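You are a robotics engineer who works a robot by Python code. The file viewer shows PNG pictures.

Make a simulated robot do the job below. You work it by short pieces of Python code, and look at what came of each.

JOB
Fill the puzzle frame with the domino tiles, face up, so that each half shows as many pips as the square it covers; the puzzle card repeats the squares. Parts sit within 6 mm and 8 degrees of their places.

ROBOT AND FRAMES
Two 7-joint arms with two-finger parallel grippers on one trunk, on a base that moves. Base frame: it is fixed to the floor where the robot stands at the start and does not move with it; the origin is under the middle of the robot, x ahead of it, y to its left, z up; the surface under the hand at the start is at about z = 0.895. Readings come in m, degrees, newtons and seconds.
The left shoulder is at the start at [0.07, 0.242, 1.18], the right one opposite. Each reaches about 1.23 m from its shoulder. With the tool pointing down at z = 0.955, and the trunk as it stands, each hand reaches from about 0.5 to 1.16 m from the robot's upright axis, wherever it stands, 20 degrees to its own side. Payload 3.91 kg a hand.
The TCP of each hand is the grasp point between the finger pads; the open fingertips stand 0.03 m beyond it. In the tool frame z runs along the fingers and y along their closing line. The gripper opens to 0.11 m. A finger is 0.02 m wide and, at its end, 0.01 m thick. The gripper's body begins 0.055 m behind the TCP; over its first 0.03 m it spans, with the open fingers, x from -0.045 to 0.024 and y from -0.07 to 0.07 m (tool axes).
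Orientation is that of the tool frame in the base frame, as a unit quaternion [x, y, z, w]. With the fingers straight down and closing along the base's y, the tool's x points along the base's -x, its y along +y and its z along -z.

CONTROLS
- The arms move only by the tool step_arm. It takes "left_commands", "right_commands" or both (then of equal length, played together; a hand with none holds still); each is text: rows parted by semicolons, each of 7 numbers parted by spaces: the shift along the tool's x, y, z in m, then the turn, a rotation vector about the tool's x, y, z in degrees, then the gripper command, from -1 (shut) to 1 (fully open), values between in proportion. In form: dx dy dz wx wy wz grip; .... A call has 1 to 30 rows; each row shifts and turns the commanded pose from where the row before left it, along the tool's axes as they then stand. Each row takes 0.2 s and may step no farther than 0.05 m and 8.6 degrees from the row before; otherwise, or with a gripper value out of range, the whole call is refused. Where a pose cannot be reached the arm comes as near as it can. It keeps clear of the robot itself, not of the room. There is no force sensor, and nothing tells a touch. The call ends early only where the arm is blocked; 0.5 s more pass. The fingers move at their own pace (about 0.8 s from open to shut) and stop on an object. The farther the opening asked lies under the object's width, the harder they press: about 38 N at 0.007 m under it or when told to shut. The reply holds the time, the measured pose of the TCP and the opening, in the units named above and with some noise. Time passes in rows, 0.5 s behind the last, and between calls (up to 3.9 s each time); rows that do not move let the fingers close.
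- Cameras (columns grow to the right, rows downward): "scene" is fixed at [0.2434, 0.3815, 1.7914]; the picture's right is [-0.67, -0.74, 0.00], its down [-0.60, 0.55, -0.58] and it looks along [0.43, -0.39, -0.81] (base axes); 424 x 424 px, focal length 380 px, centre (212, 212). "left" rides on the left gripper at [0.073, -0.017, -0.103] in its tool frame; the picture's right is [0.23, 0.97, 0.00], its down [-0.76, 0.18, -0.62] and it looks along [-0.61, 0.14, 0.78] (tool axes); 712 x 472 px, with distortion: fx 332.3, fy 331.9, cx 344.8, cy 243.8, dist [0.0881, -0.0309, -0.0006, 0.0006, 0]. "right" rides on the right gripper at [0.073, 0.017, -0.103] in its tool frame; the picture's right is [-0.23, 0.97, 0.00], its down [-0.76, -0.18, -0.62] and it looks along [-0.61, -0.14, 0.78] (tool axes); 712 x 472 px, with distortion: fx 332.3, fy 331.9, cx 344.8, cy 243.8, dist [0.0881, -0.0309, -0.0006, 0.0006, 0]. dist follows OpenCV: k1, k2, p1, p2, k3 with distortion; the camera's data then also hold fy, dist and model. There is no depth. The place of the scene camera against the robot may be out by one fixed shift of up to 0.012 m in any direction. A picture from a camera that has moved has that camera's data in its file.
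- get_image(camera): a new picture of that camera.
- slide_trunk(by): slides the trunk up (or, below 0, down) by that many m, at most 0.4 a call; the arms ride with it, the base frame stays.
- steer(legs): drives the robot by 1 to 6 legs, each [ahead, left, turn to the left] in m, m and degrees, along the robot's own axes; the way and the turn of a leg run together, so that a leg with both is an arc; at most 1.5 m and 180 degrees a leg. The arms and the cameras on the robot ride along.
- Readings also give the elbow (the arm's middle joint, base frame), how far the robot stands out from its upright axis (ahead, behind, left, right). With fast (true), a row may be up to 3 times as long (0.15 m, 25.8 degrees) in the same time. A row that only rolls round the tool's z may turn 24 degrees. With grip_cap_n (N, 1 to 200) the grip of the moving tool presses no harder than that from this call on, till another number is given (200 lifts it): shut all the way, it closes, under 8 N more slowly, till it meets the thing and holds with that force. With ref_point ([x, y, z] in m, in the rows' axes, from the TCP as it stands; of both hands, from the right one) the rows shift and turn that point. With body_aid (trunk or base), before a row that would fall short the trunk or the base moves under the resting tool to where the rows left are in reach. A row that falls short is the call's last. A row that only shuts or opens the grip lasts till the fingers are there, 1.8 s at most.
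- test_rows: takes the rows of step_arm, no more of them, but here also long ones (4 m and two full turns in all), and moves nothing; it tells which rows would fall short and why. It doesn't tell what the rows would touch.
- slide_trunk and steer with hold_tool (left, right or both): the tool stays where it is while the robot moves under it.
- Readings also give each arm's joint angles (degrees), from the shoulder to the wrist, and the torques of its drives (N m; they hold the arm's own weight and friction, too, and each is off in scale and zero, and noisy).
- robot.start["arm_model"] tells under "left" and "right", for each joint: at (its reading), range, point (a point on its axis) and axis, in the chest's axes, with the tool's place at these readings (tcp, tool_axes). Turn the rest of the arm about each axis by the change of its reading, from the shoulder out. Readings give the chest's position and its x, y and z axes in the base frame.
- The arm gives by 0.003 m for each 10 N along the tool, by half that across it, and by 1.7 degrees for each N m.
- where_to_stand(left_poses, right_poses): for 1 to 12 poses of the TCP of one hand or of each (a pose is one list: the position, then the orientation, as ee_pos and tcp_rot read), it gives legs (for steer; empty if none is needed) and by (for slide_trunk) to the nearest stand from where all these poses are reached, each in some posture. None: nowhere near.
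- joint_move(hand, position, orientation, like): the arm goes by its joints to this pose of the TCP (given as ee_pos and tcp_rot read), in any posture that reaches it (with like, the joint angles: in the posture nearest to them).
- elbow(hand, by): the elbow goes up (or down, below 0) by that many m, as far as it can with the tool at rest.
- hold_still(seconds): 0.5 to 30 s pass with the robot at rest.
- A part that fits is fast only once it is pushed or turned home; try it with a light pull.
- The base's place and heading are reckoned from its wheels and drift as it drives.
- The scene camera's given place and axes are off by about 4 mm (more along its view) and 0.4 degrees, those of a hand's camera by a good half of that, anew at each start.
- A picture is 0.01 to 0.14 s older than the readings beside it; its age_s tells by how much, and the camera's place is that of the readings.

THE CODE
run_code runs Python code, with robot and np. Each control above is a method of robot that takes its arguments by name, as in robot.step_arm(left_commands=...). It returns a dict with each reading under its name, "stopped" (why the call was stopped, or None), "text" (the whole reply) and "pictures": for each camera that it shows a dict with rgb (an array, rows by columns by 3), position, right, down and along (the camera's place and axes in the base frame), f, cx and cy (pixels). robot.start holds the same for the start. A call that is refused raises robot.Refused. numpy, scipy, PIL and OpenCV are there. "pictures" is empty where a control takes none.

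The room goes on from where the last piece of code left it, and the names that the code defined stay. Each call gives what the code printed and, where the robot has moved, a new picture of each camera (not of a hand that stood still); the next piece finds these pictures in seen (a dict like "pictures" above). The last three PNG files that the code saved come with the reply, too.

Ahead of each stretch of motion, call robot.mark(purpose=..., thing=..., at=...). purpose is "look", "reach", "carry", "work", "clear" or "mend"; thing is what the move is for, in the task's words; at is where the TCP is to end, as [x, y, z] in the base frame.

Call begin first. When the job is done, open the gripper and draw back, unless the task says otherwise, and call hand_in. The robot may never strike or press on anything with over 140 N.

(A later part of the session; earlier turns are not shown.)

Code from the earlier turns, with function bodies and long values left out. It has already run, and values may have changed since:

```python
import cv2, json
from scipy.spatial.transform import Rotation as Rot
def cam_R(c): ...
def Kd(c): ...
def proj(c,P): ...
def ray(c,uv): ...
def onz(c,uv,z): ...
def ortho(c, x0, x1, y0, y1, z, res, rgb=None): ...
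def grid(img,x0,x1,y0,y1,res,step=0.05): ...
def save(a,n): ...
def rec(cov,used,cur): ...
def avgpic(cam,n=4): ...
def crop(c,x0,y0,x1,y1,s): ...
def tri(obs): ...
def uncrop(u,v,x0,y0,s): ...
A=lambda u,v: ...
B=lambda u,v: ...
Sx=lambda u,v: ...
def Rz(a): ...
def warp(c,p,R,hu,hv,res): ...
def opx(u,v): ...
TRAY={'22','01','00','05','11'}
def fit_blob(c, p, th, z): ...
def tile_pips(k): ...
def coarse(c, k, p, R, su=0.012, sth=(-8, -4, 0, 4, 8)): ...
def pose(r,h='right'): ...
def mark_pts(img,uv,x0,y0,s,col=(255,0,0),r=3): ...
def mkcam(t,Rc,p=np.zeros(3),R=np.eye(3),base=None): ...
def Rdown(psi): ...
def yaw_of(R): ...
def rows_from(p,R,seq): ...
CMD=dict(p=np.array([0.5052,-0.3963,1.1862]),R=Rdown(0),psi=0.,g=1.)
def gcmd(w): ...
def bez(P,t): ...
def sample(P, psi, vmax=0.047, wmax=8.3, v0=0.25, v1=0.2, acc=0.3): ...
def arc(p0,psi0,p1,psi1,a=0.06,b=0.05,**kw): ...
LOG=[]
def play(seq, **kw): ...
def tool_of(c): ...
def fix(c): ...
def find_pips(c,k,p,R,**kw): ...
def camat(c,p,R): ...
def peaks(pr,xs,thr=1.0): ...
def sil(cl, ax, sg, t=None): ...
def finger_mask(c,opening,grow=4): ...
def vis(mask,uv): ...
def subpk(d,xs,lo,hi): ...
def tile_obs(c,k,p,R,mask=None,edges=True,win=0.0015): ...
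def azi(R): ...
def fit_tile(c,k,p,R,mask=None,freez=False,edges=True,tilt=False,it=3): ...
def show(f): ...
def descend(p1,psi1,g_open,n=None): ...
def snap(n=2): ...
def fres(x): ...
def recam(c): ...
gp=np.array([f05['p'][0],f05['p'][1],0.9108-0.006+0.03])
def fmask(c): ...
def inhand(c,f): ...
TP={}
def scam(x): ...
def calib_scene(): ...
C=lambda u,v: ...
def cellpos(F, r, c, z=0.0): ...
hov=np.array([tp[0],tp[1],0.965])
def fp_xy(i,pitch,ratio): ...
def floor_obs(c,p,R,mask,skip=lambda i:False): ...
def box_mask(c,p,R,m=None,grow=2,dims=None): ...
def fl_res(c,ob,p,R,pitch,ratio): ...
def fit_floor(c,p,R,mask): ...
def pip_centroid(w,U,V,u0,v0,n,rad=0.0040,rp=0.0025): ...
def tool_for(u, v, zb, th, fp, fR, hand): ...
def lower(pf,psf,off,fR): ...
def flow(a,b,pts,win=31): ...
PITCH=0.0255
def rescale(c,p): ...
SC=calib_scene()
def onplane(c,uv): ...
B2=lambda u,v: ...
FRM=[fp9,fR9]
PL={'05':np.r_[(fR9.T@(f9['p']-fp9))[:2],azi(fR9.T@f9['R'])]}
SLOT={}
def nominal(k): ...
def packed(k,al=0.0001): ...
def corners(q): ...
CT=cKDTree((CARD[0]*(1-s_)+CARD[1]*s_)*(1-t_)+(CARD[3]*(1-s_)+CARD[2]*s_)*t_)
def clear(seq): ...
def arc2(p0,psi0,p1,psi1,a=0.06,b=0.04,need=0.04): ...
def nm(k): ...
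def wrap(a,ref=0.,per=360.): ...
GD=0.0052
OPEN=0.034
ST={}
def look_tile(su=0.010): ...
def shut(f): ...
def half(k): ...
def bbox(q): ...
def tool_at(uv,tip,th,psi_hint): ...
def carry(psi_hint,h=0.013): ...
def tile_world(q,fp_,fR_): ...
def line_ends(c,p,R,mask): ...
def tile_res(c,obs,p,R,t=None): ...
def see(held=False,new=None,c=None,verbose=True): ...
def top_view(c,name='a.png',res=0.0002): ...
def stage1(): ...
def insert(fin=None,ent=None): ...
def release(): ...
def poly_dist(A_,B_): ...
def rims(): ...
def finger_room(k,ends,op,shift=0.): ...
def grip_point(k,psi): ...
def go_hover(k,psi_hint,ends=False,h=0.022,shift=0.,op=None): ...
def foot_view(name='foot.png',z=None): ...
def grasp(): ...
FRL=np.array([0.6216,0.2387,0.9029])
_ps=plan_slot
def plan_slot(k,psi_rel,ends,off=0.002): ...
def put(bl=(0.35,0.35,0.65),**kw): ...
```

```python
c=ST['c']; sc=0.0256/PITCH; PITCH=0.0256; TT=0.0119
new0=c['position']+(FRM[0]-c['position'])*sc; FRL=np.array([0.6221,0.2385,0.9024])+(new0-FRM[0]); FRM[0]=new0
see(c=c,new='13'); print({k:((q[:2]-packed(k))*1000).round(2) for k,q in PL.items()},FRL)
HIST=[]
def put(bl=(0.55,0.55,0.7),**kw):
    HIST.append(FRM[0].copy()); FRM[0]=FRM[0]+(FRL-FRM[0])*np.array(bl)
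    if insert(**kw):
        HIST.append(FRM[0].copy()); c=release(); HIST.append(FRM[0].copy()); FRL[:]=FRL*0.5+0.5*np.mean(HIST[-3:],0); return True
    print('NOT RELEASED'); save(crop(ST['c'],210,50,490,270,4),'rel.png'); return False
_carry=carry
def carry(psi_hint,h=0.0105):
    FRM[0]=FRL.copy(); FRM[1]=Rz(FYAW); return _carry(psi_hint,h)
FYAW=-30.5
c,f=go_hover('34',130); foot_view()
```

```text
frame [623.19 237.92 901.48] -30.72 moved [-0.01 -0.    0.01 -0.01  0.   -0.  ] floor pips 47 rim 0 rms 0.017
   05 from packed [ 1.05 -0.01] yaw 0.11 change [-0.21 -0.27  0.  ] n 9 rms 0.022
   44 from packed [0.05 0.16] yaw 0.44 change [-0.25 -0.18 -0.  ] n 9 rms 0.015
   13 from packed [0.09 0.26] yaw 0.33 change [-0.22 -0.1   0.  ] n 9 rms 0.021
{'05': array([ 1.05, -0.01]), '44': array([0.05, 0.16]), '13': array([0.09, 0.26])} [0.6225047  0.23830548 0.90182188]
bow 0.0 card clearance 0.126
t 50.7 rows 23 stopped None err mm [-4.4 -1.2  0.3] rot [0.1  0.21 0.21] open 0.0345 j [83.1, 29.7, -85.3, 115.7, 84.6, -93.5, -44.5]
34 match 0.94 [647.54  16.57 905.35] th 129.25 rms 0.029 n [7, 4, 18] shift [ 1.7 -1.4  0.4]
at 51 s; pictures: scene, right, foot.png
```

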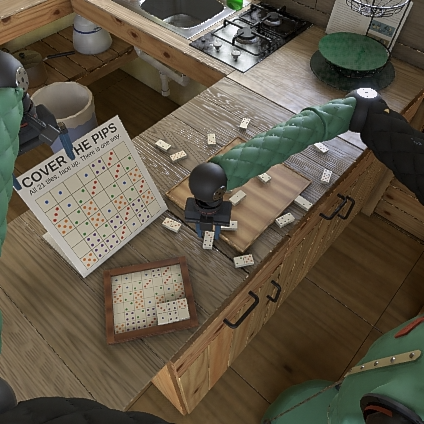

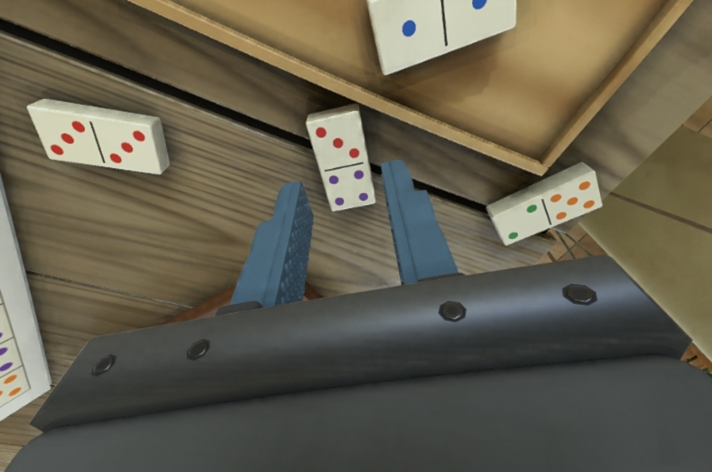

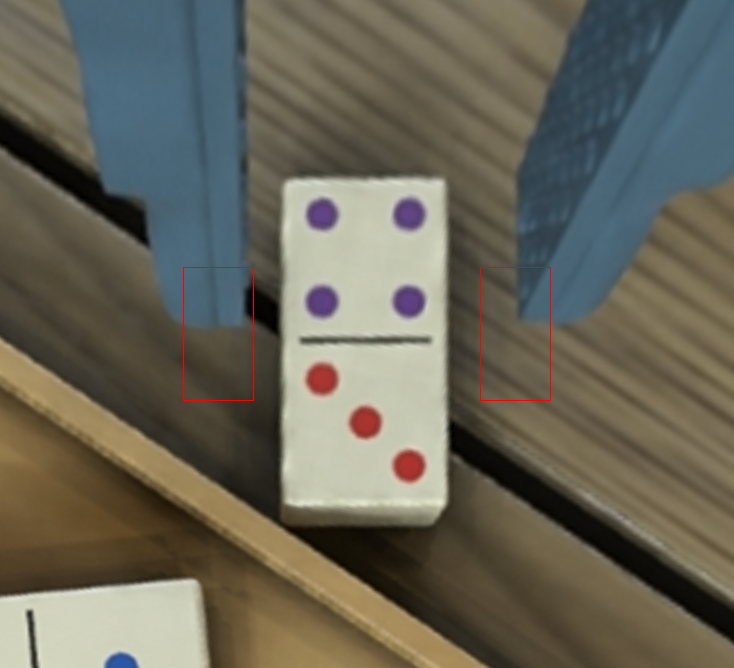

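```python
if grasp(): c=carry(59.5); top_view(c)
```

```text
t 51.9 rows 4 stopped None err mm [-3.5  0.9  0.5] rot [-0.05  0.15 -0.28] open 0.0345 j [81.3, 29.8, -86.4, 115.2, 82.5, -92.5, -44.1]
before closing [647.32  16.51 905.96] th 129.64 rms 0.048 n [7, 4, 18] [-0.1   0.2  24.19]
t 53.1 rows 1 stopped None err mm [-2.4  0.4  1.1] rot [-0.05  0.15 -0.28] open 0.0246 j [81.4, 29.7, -86.4, 115.2, 82.5, -92.5, -44.1]
in hand [647.75  16.3  906.15] th 129.54 rms 0.035 n [6, 4, 9] [ 0.35  0.   24.  ]
slot 34 free range u -64.3 64.3 v 11.06 64.6 entry [-62.25  13.06] end [-64.25  10.8 ] tip 0.0085
bow 0.0 card clearance 0.121
t 56.1 rows 13 stopped None err mm [-2.3 -1.3  0.7] rot [0.09 0.31 0.03] open 0.0245 j [82.5, 1.6, -85.9, 101.7, 83.1, -95.1, 40.3]
held [575.5  281.13 931.22] th 59.47 rms 0.031 n [6, 4, 0] slip [ 0.   -0.02  0.  ] -0.03
code30:54: RuntimeWarning: invalid value encountered in divide
  pr=(g[:,abs(us)<0.0005].mean(1)/g[:,(abs(us)>0.0014)&(abs(us)<0.0024)].mean(1))[::-1]; d=ndi.gaussian_filter1d(pr,3,order=1)
frame [622.58 239.78 902.16] -30.47 moved [ 0.07  1.48  0.34 -0.11 -0.4   0.04] floor pips 43 rim 0 rms 0.028
held from packed [2.91 1.03] yaw -0.07 fingertips over floor 23.46
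at 56 s; pictures: scene, right, a.png
```

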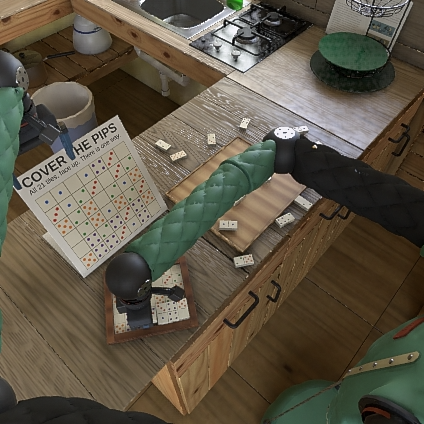

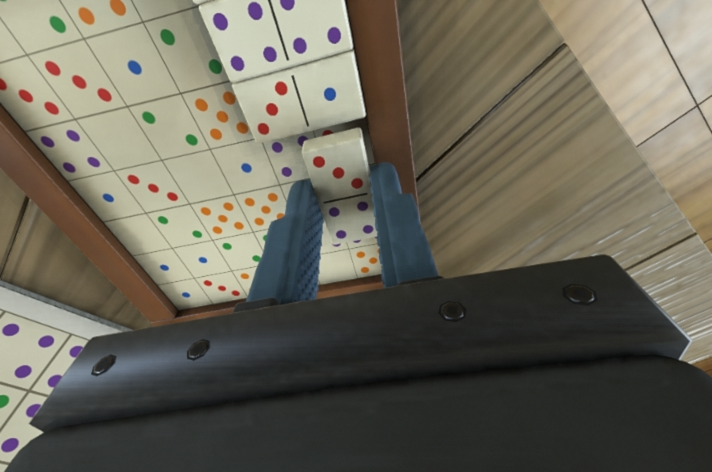

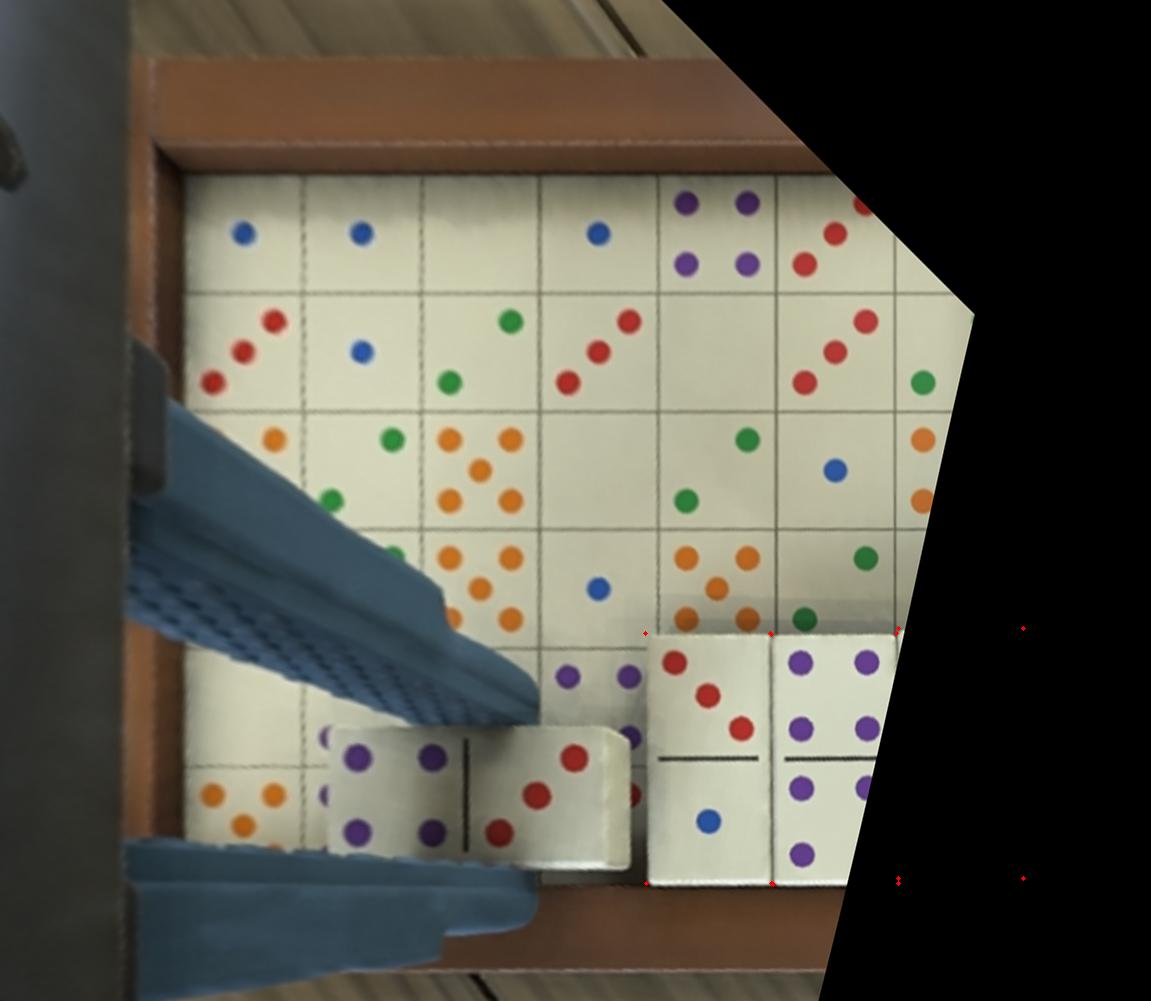

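```python
import warnings; warnings.filterwarnings('ignore')
RIM=0.0082
if put(): c,f=go_hover('45',114); foot_view()
```

```text
slot 34 free range u -64.3 64.3 v 11.05 64.6 entry [-62.25  13.05] end [-64.25  10.8 ] tip 0.0092
t 57.4 rows 5 stopped None err mm [-1.1 -0.6  1.2] rot [0.09 0.31 0.06] open 0.0245 j [81.6, 1.6, -86.6, 101.8, 82.1, -94.5, 40.3]
held [572.52 280.89 916.7 ] th 59.52 rms 0.029 n [7, 4, 0] slip [-0.01  0.    0.  ] -0.02
frame [622.16 238.96 902.45] -30.49 moved [-0.38 -0.01  0.53 -0.04  0.01 -0.02] floor pips 42 rim 0 rms 0.024
held from packed [0.3  0.16] yaw 0.01 fingertips over floor 8.69
t 58.0 rows 1 stopped None err mm [-3.2 -1.  -0.3] rot [-0.41  0.03 -0.04] open 0.0342 j [81.8, 1.5, -86.8, 101.9, 82.0, -94.8, 40.5]
frame [622.66 239.39 901.51] -30.5 moved [ 0.5   0.43 -0.94  0.38  0.32 -0.01] floor pips 44 rim 0 rms 0.026
   13 from packed [ 0.11 -0.07] yaw 0.23 change [ 0.03 -0.32 -0.13] n 9 rms 0.032
   34 from packed [ 0.04 -0.05] yaw -0.1 change [-0.26 -0.21 -0.11] n 12 rms 0.028
free fit: top over floor 11.96 tilt [-0.1 -0.2] [7, 4, 0]
bow 0.0 card clearance 0.165
t 62.9 rows 19 stopped None err mm [-2.1  0.8  1.1] rot [-0.12 -0.19 -0.03] open 0.0342 j [76.1, 78.9, -78.6, 129.4, 85.8, -89.6, -64.2]
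45 match 0.88 [ 569.35 -409.57  905.08] th 114.34 rms 0.042 n [9, 4, 18] shift [ 0.9 -0.8  0.1]
at 63 s; pictures: scene, right, rel.png, foot.png
```

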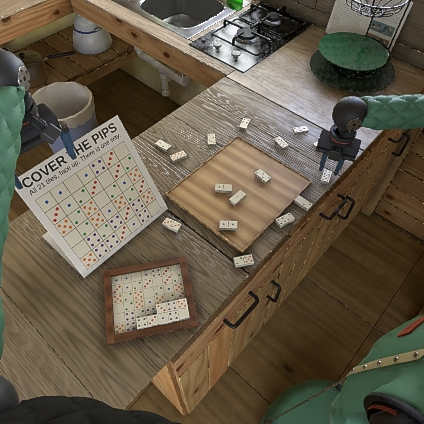

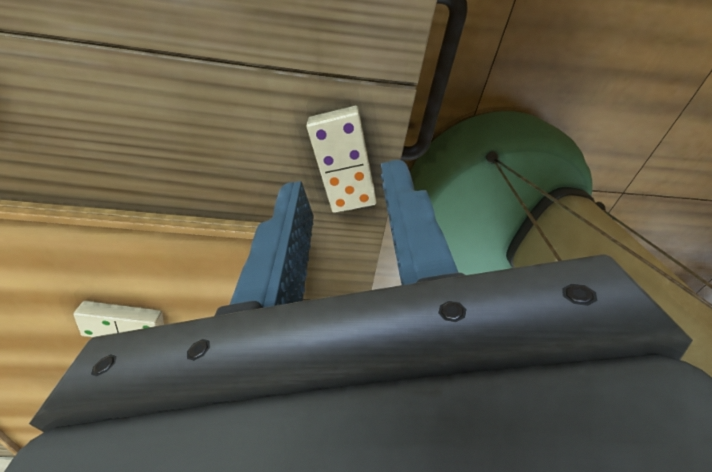

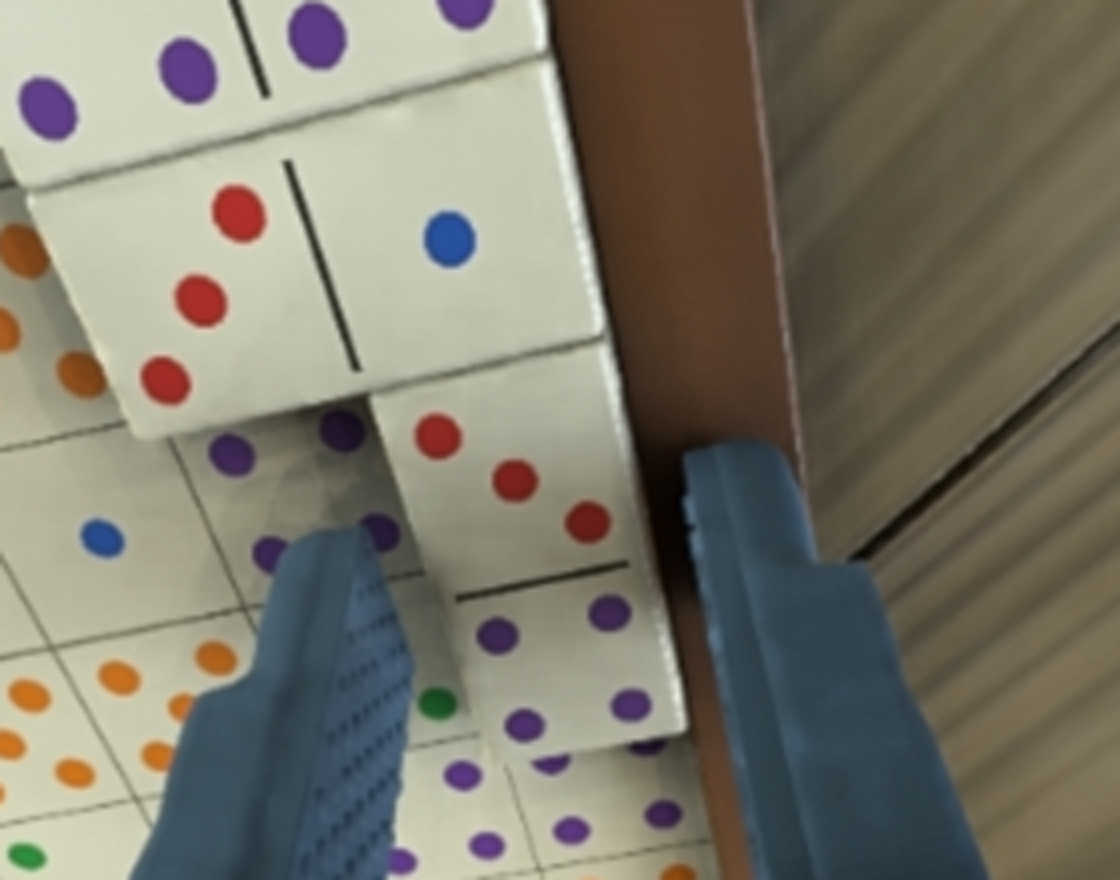

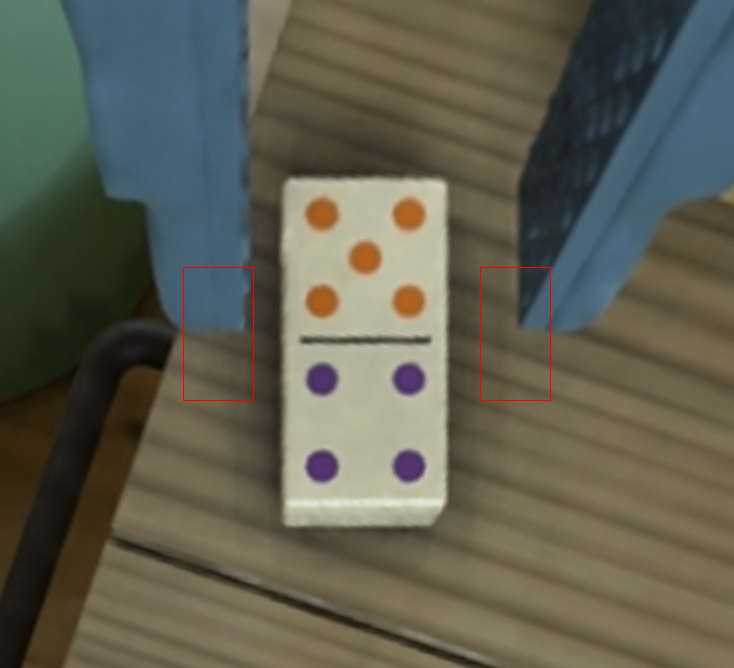

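```python
def plan_slot(k,psi_rel,ends,off=0.002):
    ent,fin,tip=_ps(k,psi_rel,ends,off); cells=SLOT[k]['cells']
    if any(r_==0 for r_,c_ in cells): fin[0]=ent[0]
    if any(c_==0 for r_,c_ in cells): fin[1]=ent[1]
    return ent,fin,tip
if grasp(): c=carry(59.5)
```

```text
t 63.9 rows 4 stopped None err mm [-3.5  1.9  0.3] rot [-0.12 -0.19  0.06] open 0.0342 j [73.8, 78.8, -79.7, 129.1, 83.4, -87.4, -64.2]
before closing [ 570.6  -409.85  905.62] th 114.22 rms 0.064 n [9, 4, 17] [ 0.78 -1.03 24.25]
t 65.3 rows 1 stopped None err mm [-3.4  1.9  0.8] rot [0.16 0.03 0.16] open 0.0246 j [73.8, 78.8, -79.6, 128.9, 83.9, -87.4, -64.4]
in hand [ 569.63 -410.07  905.54] th 114.36 rms 0.042 n [9, 4, 9] [ 0.58 -0.05 24.33]
slot 45 free range u -64.3 64.3 v 60.78 64.6 entry [-62.25  62.69] end [-64.25  61.  ] tip 0.0092
bow 0.0 card clearance 0.14
t 70.5 rows 20 stopped None err mm [-2.8  0.4 -0. ] rot [0.   0.   0.27] open 0.0245 j [80.6, -3.0, -84.0, 94.2, 80.4, -96.9, 36.4]
held [600.67 324.42 931.  ] th 59.51 rms 0.019 n [7, 4, 0] slip [ 0.   -0.03  0.  ] 0.01
frame [622.87 238.71 901.02] -30.65 moved [ 0.38 -0.13 -0.91 -0.02 -0.06 -0.15] floor pips 37 rim 0 rms 0.021
held from packed [1.49 1.43] yaw 0.16 fingertips over floor 24.36
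at 70 s; pictures: scene, right
```

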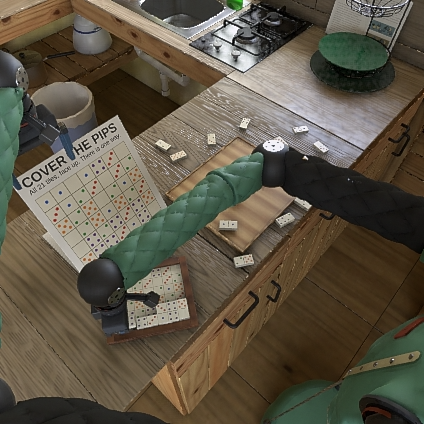

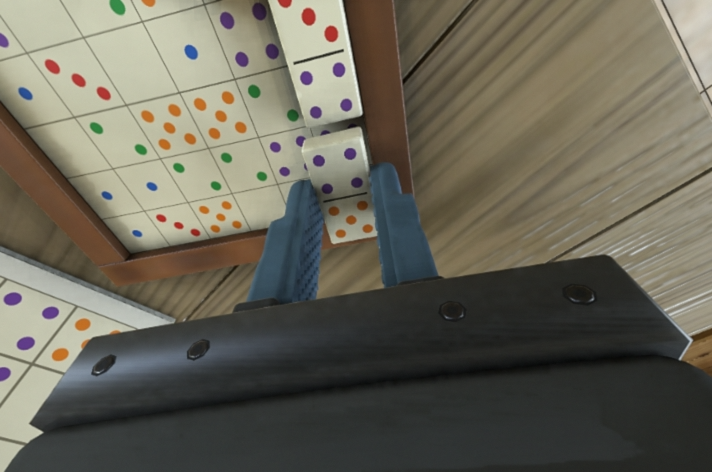

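```python
if put(): c,f=go_hover('23',-40); foot_view()
```

```text
slot 45 free range u -64.3 64.3 v 60.79 64.6 entry [-62.25  62.69] end [-64.25  61.  ] tip 0.0092
t 71.9 rows 5 stopped None err mm [-2.8 -0.4  0.7] rot [ 0.    0.   -0.14] open 0.0245 j [79.7, -3.1, -84.8, 94.0, 79.5, -96.4, 36.9]
held [599.32 325.47 916.47] th 59.35 rms 0.018 n [7, 4, 0] slip [-0. -0.  0.] -0.0
frame [623.37 239.1  901.34] -30.32 moved [ 0.71  0.32 -0.32  0.06 -0.05  0.33] floor pips 36 rim 0 rms 0.023
held from packed [-0.1   1.44] yaw -0.33 fingertips over floor 9.45
t 72.4 rows 1 stopped None err mm [-3.3 -0.6 -0.2] rot [-0.16  0.04 -0.24] open 0.0342 j [79.8, -3.1, -84.7, 93.9, 79.6, -96.4, 36.8]
frame [622.62 238.86 900.88] -30.3 moved [-0.75 -0.24 -0.46  0.08 -0.06  0.02] floor pips 35 rim 0 rms 0.025
   45 from packed [1.42 2.33] yaw 0.32 change [1.52 0.88 0.65] n 14 rms 0.032
free fit: top over floor 12.07 tilt [ 0.1 -0.2] [9, 4, 0]
bow 0.02 card clearance 0.041
t 77.0 rows 18 stopped None err mm [-2.   2.3 -0.8] rot [ 0.07 -0.15  0.03] open 0.0342 j [79.2, 38.0, -74.9, 79.8, 79.5, -96.0, 79.7]
23 match 0.92 [ 929.7  -256.73  906.02] th 140.43 rms 0.052 n [5, 4, 18] shift [-1.4 -0.7  1. ]
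at 77 s; pictures: scene, right, rel.png, foot.png
```

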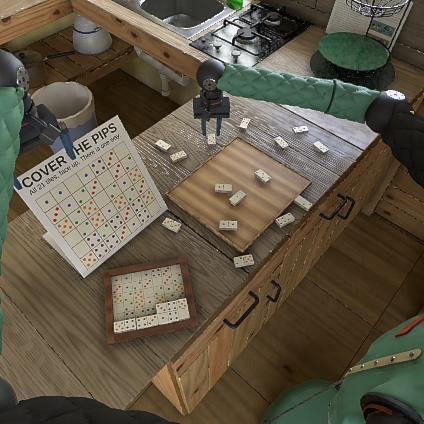

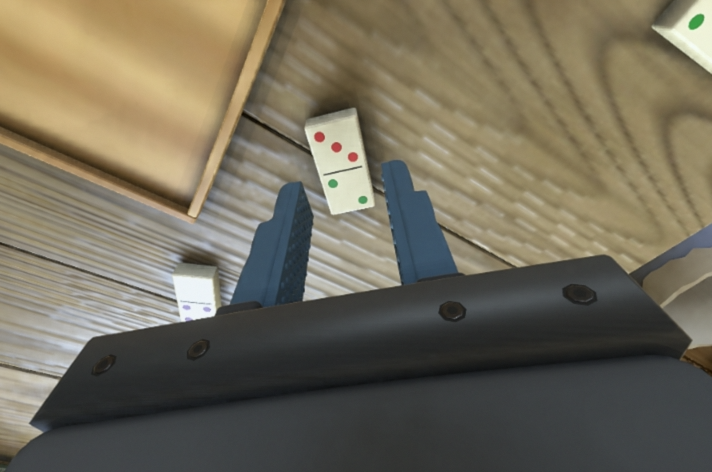

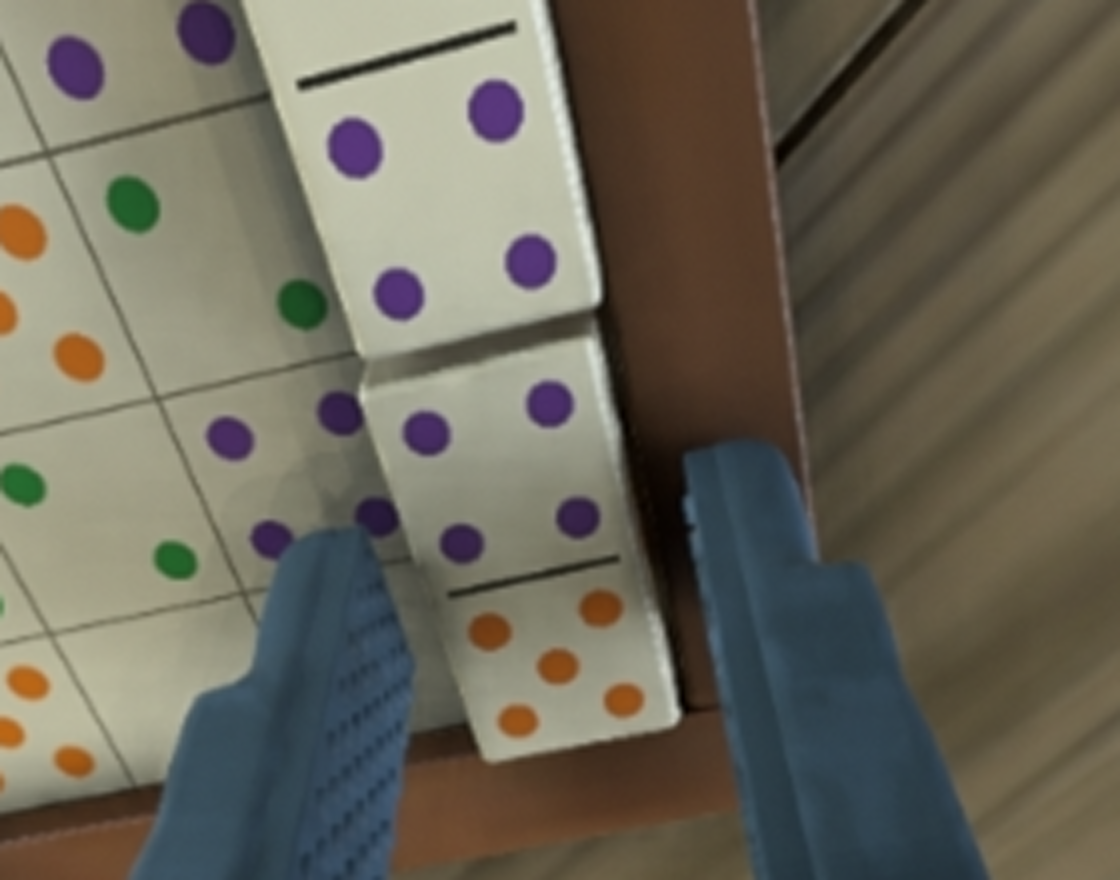

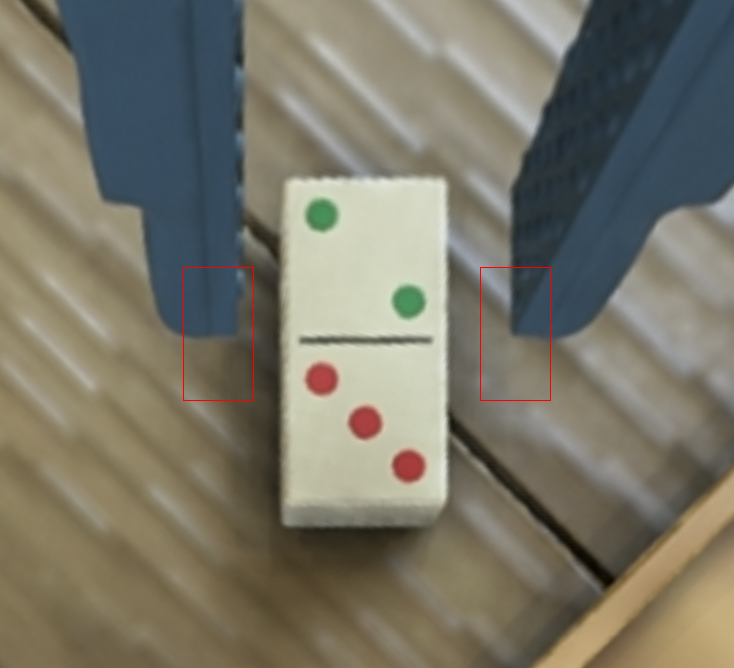

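```python
def blendz():
    k=ST['k']; TP[k][0][2]=0.5*TP[k][0][2]+0.5*(0.9111 if k in TRAY else 0.9053)
_grasp=grasp
def grasp(): blendz(); return _grasp()
if grasp(): c=carry(59.5)
```

```text
t 78.1 rows 4 stopped None err mm [-3.6  0.7  1. ] rot [ 0.07 -0.15 -0.16] open 0.0342 j [77.5, 38.2, -75.1, 80.1, 78.6, -94.6, 79.7]
before closing [ 931.47 -257.01  905.64] th 140.72 rms 0.042 n [5, 4, 16] [-1.55  0.91 24.82]
t 79.2 rows 1 stopped None err mm [-3.5  0.7  1. ] rot [-0.07  0.15 -0.16] open 0.0244 j [77.5, 38.1, -75.0, 79.9, 78.6, -94.8, 79.7]
in hand [ 930.63 -257.5   906.11] th 140.60 rms 0.039 n [5, 4, 9] [-1.21 -0.   24.35]
slot 23 free range u -13.13 64.3 v -64.6 64.6 entry [-11.13 -62.5 ] end [-14.05 -64.5 ] tip 0.012900000000000002
bow 0.0 card clearance 0.064
t 83.5 rows 16 stopped None err mm [-2.5  1.2  0.3] rot [-0.21  0.14 -0.1 ] open 0.0243 j [78.9, 10.9, -83.3, 110.1, 80.8, -98.1, 38.6]
held [581.44 190.66 930.55] th -120.57 rms 0.025 n [5, 4, 0] slip [ 0.03 -0.    0.  ] -0.07
frame [621.84 239.12 902.93] -30.44 moved [-0.88  0.26  1.42  0.09 -0.11  0.06] floor pips 17 rim 0 rms 0.023
held from packed [3.79 2.31] yaw -0.13 fingertips over floor 22.13
at 83 s; pictures: scene, right
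```

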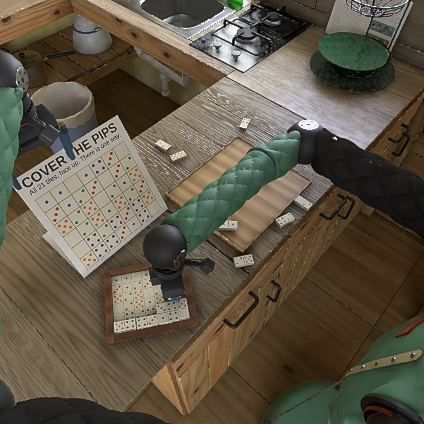

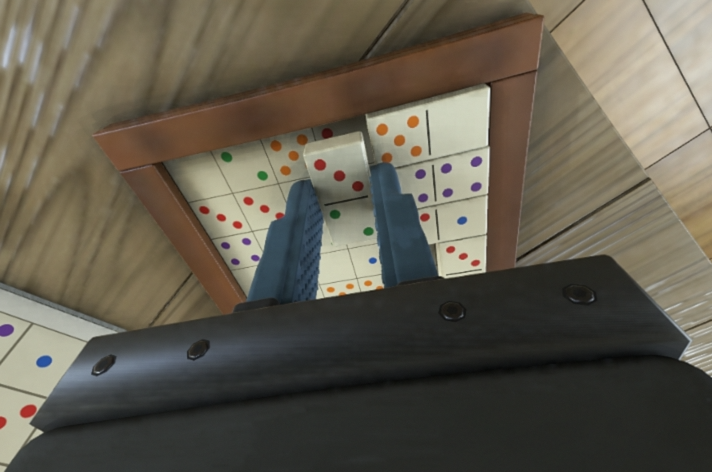

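```python
put(); print(LOG[-1][1]['text'])
```

```text
slot 23 free range u -13.0 64.3 v -64.6 64.6 entry [-11.  -62.5] end [-14.05 -64.5 ] tip 0.012900000000000002
t 85.1 rows 5 stopped None err mm [-3.6 -0.1 -0.5] rot [-0.21  0.14 -0.23] open 0.0243 j [78.3, 10.9, -83.8, 110.5, 80.1, -97.8, 39.0]
held [577.49 190.46 920.32] th -120.45 rms 0.024 n [5, 4, 0] slip [-0.  0.  0.] -0.01
frame [622.4  239.51 902.05] -30.32 moved [ 0.07  0.52  0.12  0.   -0.07  0.12] floor pips 15 rim 0 rms 0.021
   05 from packed [-0.09 -0.28] yaw 0.08 change [-1.23 -0.1  -0.18] n 8 rms 0.017
   13 from packed [0.07 0.  ] yaw 0.68 change [-0.08  0.18  0.27] n 3 rms 0.020
held from packed [ 0.08 -0.45] yaw -0.12 fingertips over floor 12.85
t 85.7 rows 1 stopped None err mm [-2.9  0.4  0.1] rot [-0.1  -0.06 -0.13] open 0.0343 j [78.3, 11.0, -83.8, 110.7, 79.8, -97.6, 39.0]
frame [621.96 239.3  901.06] -30.29 moved [-0.43 -0.21 -0.99 -0.21  0.24  0.03] floor pips 12 rim 0 rms 0.023
   23 from packed [2.31 1.06] yaw 0.9 change [2.23 1.51 1.02] n 10 rms 0.034
free fit: top over floor 11.93 tilt [ 0.2 -0.4] [5, 4, 0]
time: 85.7
left_ee_pos: [0.8522, 0.2793, 1.2372]
left_tcp_rot: [0.0, 1.0, 0.0, -0.001]
left_opening: 0.1101
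left_joint angles: [92.7, 41.2, -66.5, 86.7, 90.1, -115.2, 45.8]
left_joint torques: [44.03, -1.33, 19.81, 2.9, 0.16, 0.12, -0.02]
left_elbow: [0.4968, 0.5745, 1.2245]
right_ee_pos: [0.574, 0.1898, 0.9448]
right_tcp_rot: [-0.495, 0.869, -0.001, 0.0]
right_opening: 0.0343
right_joint angles: [78.3, 11.0, -83.8, 110.7, 79.8, -97.6, 39.0]
right_joint torques: [31.05, -2.84, 18.02, 3.53, 0.25, 0.0, -0.01]
right_elbow: [0.5974, -0.311, 1.0826]
right joints allow a turn about the tool's z of: [140.0, -210.0]
trunk travel left (down, up): [-0.629, 0.311]
robot x, y, heading: [0.0001, 0.0001, -0.3]
stands out: [0.92, 0.27, 0.674, 0.381]
chest position: [0.0129, 0.0039, 1.1851]
chest axes: [[0.9999, 0.0, -0.0107], [0.0, 1.0, -0.0029], [0.0107, 0.0029, 0.9999]]
at 86 s; pictures: scene, right, rel.png
```

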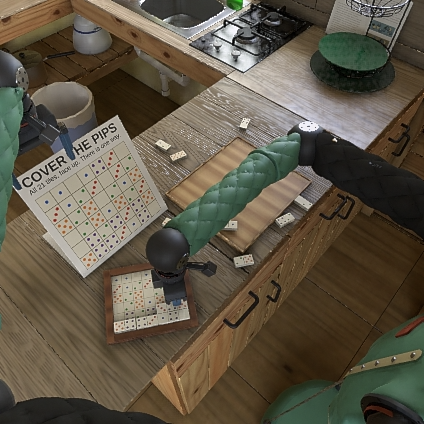

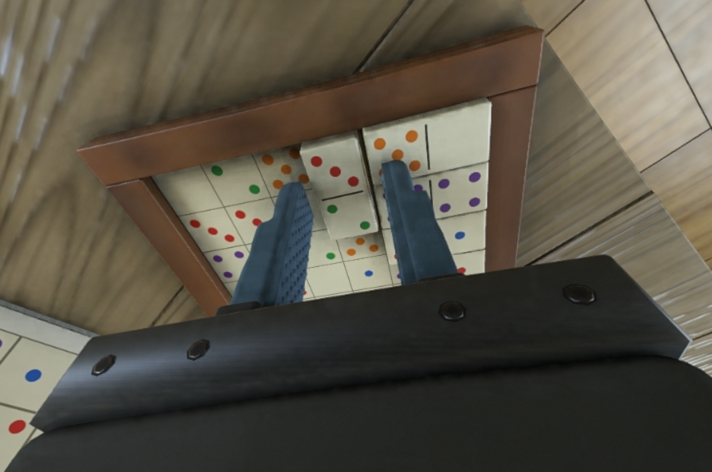

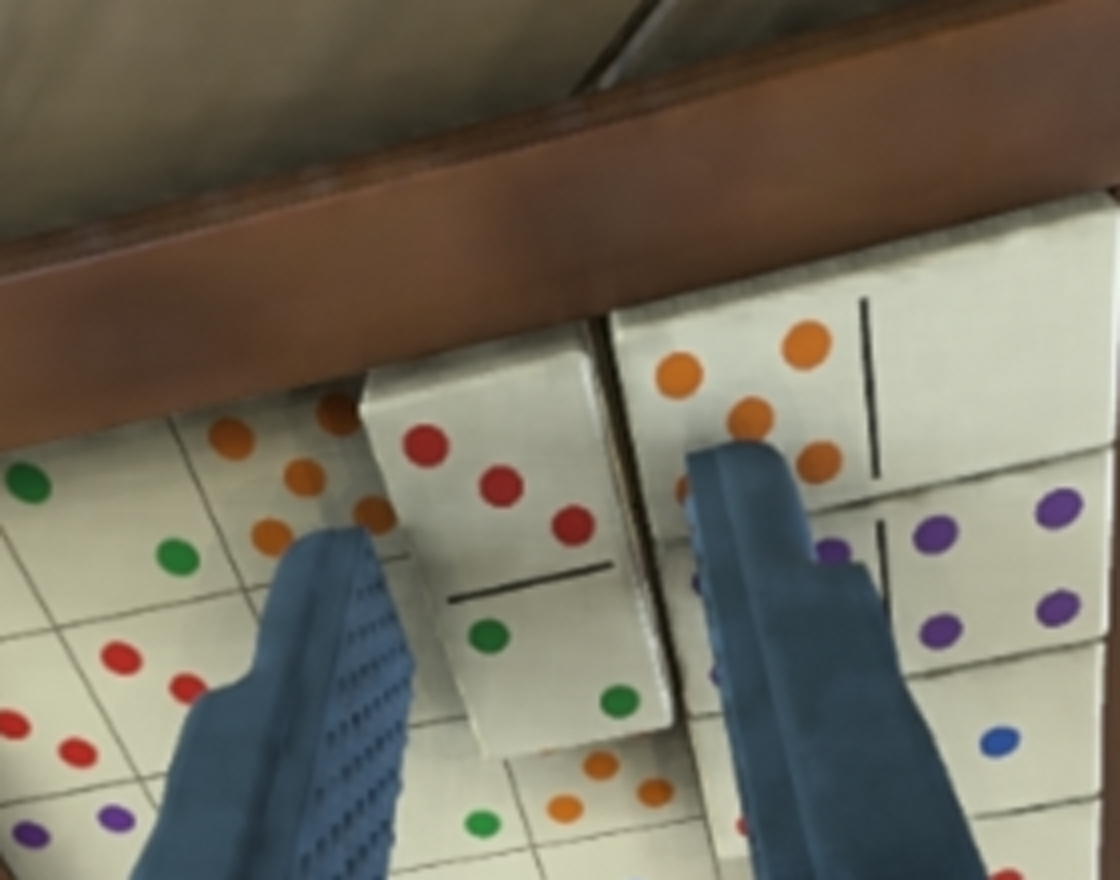

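```python
def Rt(psi,tau): 
    a=np.radians(psi); return np.array([[-np.cos(a),-np.sin(a),0],[-np.sin(a),np.cos(a),0],[0,0,-1.]]).T@Rot.from_euler('y',-tau,degrees=True).as_matrix()
print(Rt(102,25).round(2))
def swivel(S,W,E):
    n=(W-S)/np.linalg.norm(W-S); o=np.cross(n,[0,0,1.]);o/=np.linalg.norm(o); u=np.cross(o,n); d=E-S; return np.degrees(np.arctan2(d@u,d@o))
for cm,r in LOG[::5]:
    p,R=pose(r);W=p-R[:,2]*0.19;S=np.array(r['chest position'])+[0.06,-0.241,0];E=np.array(r['right_elbow'])
    print(p.round(2),round(np.linalg.norm(W-S),3),round(np.linalg.norm(E-S),3),round(np.linalg.norm(W-E),3),round(swivel(S,W,E),1))
def forearm_clear(p,R,bx,sw):
    S=np.array([0.073+bx,-0.238,1.185]);W=p-R[:,2]*0.19;D=np.linalg.norm(W-S);n=(W-S)/D;o=np.cross(n,[0,0,1.]);o/=np.linalg.norm(o);u=np.cross(o,n)
    a=(0.539**2-0.505**2+D*D)/(2*D)
    if a>0.539: return D,None
    E=S+n*a+np.sqrt(0.539**2-a*a)*(o*np.cos(np.radians(sw))+u*np.sin(np.radians(sw)))
    return round(D,3),round(CT.query(W+np.linspace(0,1,60)[:,None]*(E-W))[0].min(),3)
for bx in(0.06,0.09,0.12):
  for tau in(15,20,25,30):
    R=Rt(102,tau);p=np.array([1.064,0.113,0.902])-R[:,2]*0.03
    print(bx,tau,[forearm_clear(p+[0,0,dz],R,bx,sw) for dz in(0,0.03) for sw in(-15,-40)],round(clear([(p,R),(p+[0,0,0.03],R)]),3))
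print(onz(SC,[(262,415),(275,392),(300,381)],0.15),onz(SC,[(262,415),(275,392),(300,381)],0.3))
```

```text
[[ 0.19 -0.98 -0.09]
 [-0.89 -0.21  0.41]
 [-0.42  0.   -0.91]]
[ 0.61 -0.14  0.98] 0.548 0.543 0.502 -11.0
[0.54 0.2  0.94] 0.643 0.538 0.504 -10.7
[ 0.83 -0.51  0.93] 0.801 0.54 0.513 -3.4
[0.55 0.22 0.94] 0.663 0.54 0.499 -11.6
[0.57 0.24 0.95] 0.692 0.539 0.506 -11.2
[0.57 0.28 0.96] 0.721 0.537 0.506 -7.3
[ 0.57 -0.41  0.93] 0.527 0.544 0.509 0.4
[ 0.93 -0.26  0.93] 0.854 0.536 0.512 -10.1
0.06 15 [(np.float64(0.991), np.float64(0.07)), (np.float64(0.991), np.float64(0.067)), (np.float64(0.989), np.float64(0.064)), (np.float64(0.989), np.float64(0.061))] 0.062
0.06 20 [(np.float64(0.989), np.float64(0.086)), (np.float64(0.989), np.float64(0.083)), (np.float64(0.988), np.float64(0.08)), (np.float64(0.988), np.float64(0.077))] 0.07
0.06 25 [(np.float64(0.989), np.float64(0.102)), (np.float64(0.989), np.float64(0.098)), (np.float64(0.987), np.float64(0.096)), (np.float64(0.987), np.float64(0.093))] 0.072
0.06 30 [(np.float64(0.989), np.float64(0.118)), (np.float64(0.989), np.float64(0.114)), (np.float64(0.986), np.float64(0.111)), (np.float64(0.986), np.float64(0.108))] 0.075
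0.09 15 [(np.float64(0.962), np.float64(0.081)), (np.float64(0.962), np.float64(0.077)), (np.float64(0.96), np.float64(0.073)), (np.float64(0.96), np.float64(0.07))] 0.062
0.09 20 [(np.float64(0.961), np.float64(0.096)), (np.float64(0.961), np.float64(0.093)), (np.float64(0.959), np.float64(0.088)), (np.float64(0.959), np.float64(0.085))] 0.07
0.09 25 [(np.float64(0.96), np.float64(0.111)), (np.float64(0.96), np.float64(0.108)), (np.float64(0.958), np.float64(0.103)), (np.float64(0.958), np.float64(0.101))] 0.072
0.09 30 [(np.float64(0.96), np.float64(0.127)), (np.float64(0.96), np.float64(0.123)), (np.float64(0.957), np.float64(0.119)), (np.float64(0.957), np.float64(0.116))] 0.075
0.12 15 [(np.float64(0.934), np.float64(0.089)), (np.float64(0.934), np.float64(0.086)), (np.float64(0.932), np.float64(0.08)), (np.float64(0.932), np.float64(0.078))] 0.062
0.12 20 [(np.float64(0.932), np.float64(0.103)), (np.float64(0.932), np.float64(0.101)), (np.float64(0.93), np.float64(0.095)), (np.float64(0.93), np.float64(0.093))] 0.07
0.12 25 [(np.float64(0.931), np.float64(0.118)), (np.float64(0.931), np.float64(0.116)), (np.float64(0.929), np.float64(0.109)), (np.float64(0.929), np.float64(0.108))] 0.072
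0.12 30 [(np.float64(0.931), np.float64(0.133)), (np.float64(0.931), np.float64(0.13)), (np.float64(0.929), np.float64(0.125)), (np.float64(0.929), np.float64(0.123))] 0.075
[[ 0.2630376   0.09007388  0.15      ]
 [ 0.28347932 -0.007878    0.15      ]
 [ 0.24215863 -0.11289569  0.15      ]] [[ 0.26085046  0.11691825  0.3       ]
 [ 0.27942915  0.02789361  0.3       ]
 [ 0.24187438 -0.06755286  0.3       ]]
at 86 s; pictures: none, as the robot has not moved
```

```python
def arc3(p0,psi0,tau0,p1,psi1,tau1,a=0.06,b=0.03,need=0.045,bowdir=(-0.75,-0.66,0),v1=0.12):
    t=np.linspace(0,1,400);up=np.array([0,0,1.]); h=3*t**2-2*t**3
    for bow in np.arange(0,0.25,0.01):
        P=bez([p0,p0+up*a,p1+up*b,p1],t)+np.outer(4*h*(1-h),np.array(bowdir)*bow)
        L_=max(np.hypot(psi1-psi0,tau1-tau0),1e-3); P,s=sample(P,h*L_,v0=0.2,v1=v1,acc=0.3); s=s/L_
        seq=[(p,Rt(psi0+(psi1-psi0)*x,tau0+(tau1-tau0)*x)) for p,x in zip(P,s)]; cl=clear(seq)
        if cl>=need: break
    print('bow',round(bow,2),'card clearance',round(cl,3)); return seq
ST.clear(); ST.update(k='15',ends=False,open=OPEN,shift=0.)
seq=arc3(CMD['p'],CMD['psi'],0,np.array([0.975,-0.05,0.985]),102,20,b=0.0)
s=[(p,R,CMD['g']) for p,R in seq]
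print(robot.test_rows(right_commands=rows_from(CMD['p'],CMD['R'],s))['text'])
robot.mark(purpose='reach',thing='domino tile 1-5',at=[1.066,0.103,0.93])
r=play(s); CMD['psi']=102.; print(r['right_elbow'])
r0=r
r=robot.steer(legs=[[0.09,0,0]]); print(r['text'])
```

```text
bow 0.11 card clearance 0.047
every row is in reach
t 89.1 rows 15 stopped None err mm [-2.9 -0.3  0.5] rot [ 0.14  0.08 -0.2 ] open 0.0343 j [79.8, 22.3, -71.1, 66.6, 92.2, -89.0, -59.2]
[0.5794, -0.4144, 1.1018]
time: 91.1
left_ee_pos: [0.9419, 0.2777, 1.2362]
left_tcp_rot: [0.0, 1.0, 0.001, 0.0]
left_opening: 0.1101
left_joint angles: [93.1, 41.4, -66.3, 86.7, 90.4, -115.5, 45.8]
left_joint torques: [43.67, -1.57, 19.02, 2.6, 0.02, 0.18, 0.14]
left_elbow: [0.5878, 0.5764, 1.2192]
right_ee_pos: [1.0611, -0.0502, 0.9873]
right_tcp_rot: [0.764, -0.622, -0.135, -0.11]
right_opening: 0.0343
right_joint angles: [79.8, 22.4, -71.1, 66.8, 92.1, -89.0, -59.0]
right_joint torques: [39.22, -0.41, 16.53, 5.97, 0.56, 0.2, 0.0]
right_elbow: [0.6648, -0.4161, 1.0995]
trunk travel left (down, up): [-0.626, 0.314]
robot x, y, heading: [0.0906, -0.0002, 0.1]
stands out: [1.043, 0.27, 0.673, 0.511]
chest position: [0.1035, 0.0009, 1.1812]
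chest axes: [[0.9999, -0.0006, -0.0113], [0.0006, 1.0, -0.0014], [0.0113, 0.0014, 0.9999]]
at 91 s; pictures: scene, right, left
```

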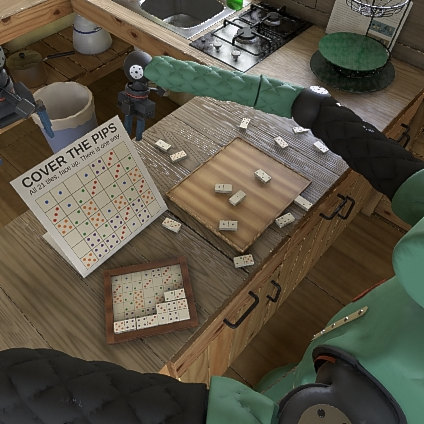

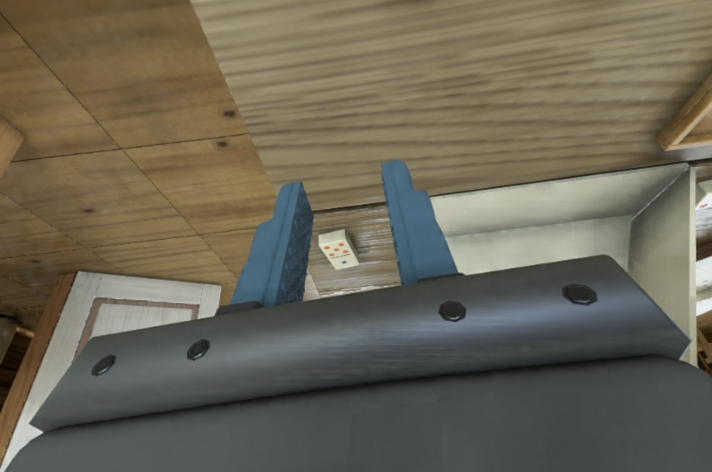

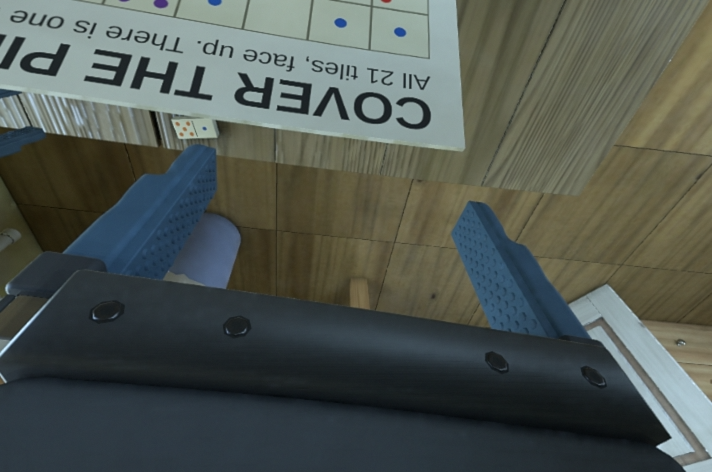

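```python
print(r0['right_tcp_rot'],r0['right_ee_pos'],r0['left_ee_pos'],r0['robot x, y, heading'])
CMD['p']=CMD['p']+np.array([0.0900,0,0])
c=snap(3); ST['c']=c
print('given-cmd',((c['given']['position']-c['position'])*1000).round(1))
p=onz(c,[(340,253)],0.905)[0]; print(p)
s_,q,R=coarse(c,'15',p,Rz(-78),su=0.012,sth=np.arange(-15,15.1,1.5)); print(s_,q,azi(R))
f=fit_tile(c,'15',q,R,fmask(c)); print(show(f))
TP['15']=(f['p'],f['th'])
TAU=20.; psi=wrap(f['th'],102,180); R15=Rt(psi,TAU); D15=0.007
def tilt_grip(p,R,d): 
    low=R@np.array([0.01,0,0.03]); tipc=R@np.array([0.002,0,0.03]); return np.array([p[0]-tipc[0],p[1]-tipc[1],p[2]-d-low[2]])
gp=tilt_grip(f['p'],R15,D15); hov=gp+[0,0,0.022]
print(gp,forearm_clear(hov,R15,0.09,-15),clear([(hov,R15),(gp,R15)]))
seq=arc3(CMD['p'],102,20,hov,psi,20,a=0.0,b=0.015); s=[(p,R,CMD['g']) for p,R in seq]
print(robot.test_rows(right_commands=rows_from(CMD['p'],CMD['R'],s+[(gp,R15,CMD['g'])]))['text'])
save(warp(c,f['p'],f['R'],0.06,0.05,0.0002)[0],'a.png')
```

```text
[0.764, -0.621, -0.136, -0.11] [0.9721, -0.0503, 0.9855] [0.8521, 0.279, 1.2374] [0.0001, 0.0001, -0.3]
given-cmd [-5.9  1.6  2.1]
[1.06420229 0.10364297 0.905     ]
0.7982893586158752 [1.06388305 0.10824168 0.905     ] -73.5
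Traceback (most recent call last):
  File "code48", line 8, in <module>
    f=fit_tile(c,'15',q,R,fmask(c)); print(show(f))
  File "code13", line 60, in fit_tile
    obs=tile_obs(c,k,p,R,mask,edges,win=0.0018 if i==0 else 0.0009)
  File "code13", line 47, in tile_obs
    q=subpk(-ndi.gaussian_filter1d(pr,1.2,order=1),xs,e-win,e+win)
  File "code13", line 21, in subpk
    idx=np.where((xs>=lo)&(xs<=hi))[0]; i=idx[np.argmax(d[idx])]
                                              ~~~~~~~~~^^^^^^^^
ValueError: attempt to get argmax of an empty sequence
at 91 s; pictures: none, as the robot has not moved
```

```python
def subpk(d,xs,lo,hi):
    idx=np.where((xs>=lo)&(xs<=hi))[0]
    if len(idx)<3: return None
    i=idx[np.argmax(d[idx])]
    if i in(idx[0],idx[-1]): return None
    den=d[i-1]-2*d[i]+d[i+1]; return xs[i]+(xs[1]-xs[0])*0.5*(d[i-1]-d[i+1])/den,d[i]
f=fit_tile(c,'15',q,R,fmask(c),edges=False); print(show(f))
if f is None: f=dict(p=q,R=R,th=azi(R))
TP['15']=(f['p'],f['th'])
TAU=20.; psi=wrap(f['th'],102,180); R15=Rt(psi,TAU); D15=0.007
def tilt_grip(p,R,d): 
    low=R@np.array([0.01,0,0.03]); tipc=R@np.array([0.002,0,0.03]); return np.array([p[0]-tipc[0],p[1]-tipc[1],p[2]-d-low[2]])
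gp=tilt_grip(f['p'],R15,D15); hov=gp+[0,0,0.022]
print(gp,forearm_clear(hov,R15,0.09,-15),clear([(hov,R15),(gp,R15)]))
seq=arc3(CMD['p'],102,20,hov,psi,20,a=0.0,b=0.015); s=[(p,R,CMD['g']) for p,R in seq]
print(robot.test_rows(right_commands=rows_from(CMD['p'],CMD['R'],s+[(gp,R15,CMD['g'])]))['text'])
save(warp(c,f['p'],f['R'],0.06,0.05,0.0002)[0],'a.png')
```

```text
[1064.29  108.72  905.  ] th -74.18 rms 0.076 n [6, 0, 0]
[1.06657303 0.10065535 0.92961098] (np.float64(0.963), np.float64(0.093)) 0.07483494142755273
bow 0.0 card clearance 0.064
every row is in reach
at 91 s; pictures: scene, a.png
```

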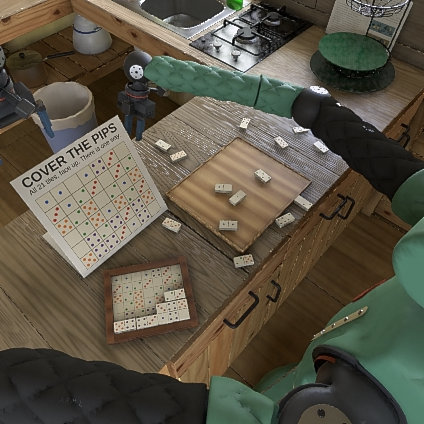

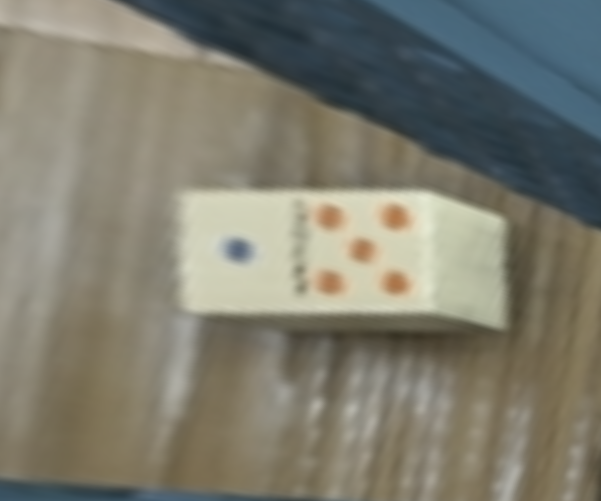

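```python
robot.mark(purpose='reach',thing='domino tile 1-5',at=gp.round(4).tolist())
r=play(s); CMD['psi']=psi
E=np.array(r['right_elbow']);W=CMD['p']-CMD['R'][:,2]*0.19
print(E,CT.query(W+np.linspace(0,1,60)[:,None]*(E-W))[0].min())
c,f=look_tile()
print(show(fit_tile(c,'15',f['p'],f['R'],fmask(c),freez=True,edges=False)))
```

```text
t 93.0 rows 7 stopped None err mm [-4.8 -1.1  0.3] rot [-0.19 -0.01 -0.46] open 0.0343 j [79.0, 9.0, -72.2, 57.1, 88.9, -86.7, -59.7]
[ 0.6914 -0.2913  1.0919] 0.09461414211735562
15 match 0.80 [1064.24  110.32  906.13] th -74.21 rms 0.039 n [6, 4, 18] shift [-0.   1.6  1.1]
[1064.21  110.51  905.94] th -74.17 rms 0.021 n [6, 4, 0]
at 93 s; pictures: scene, right
```

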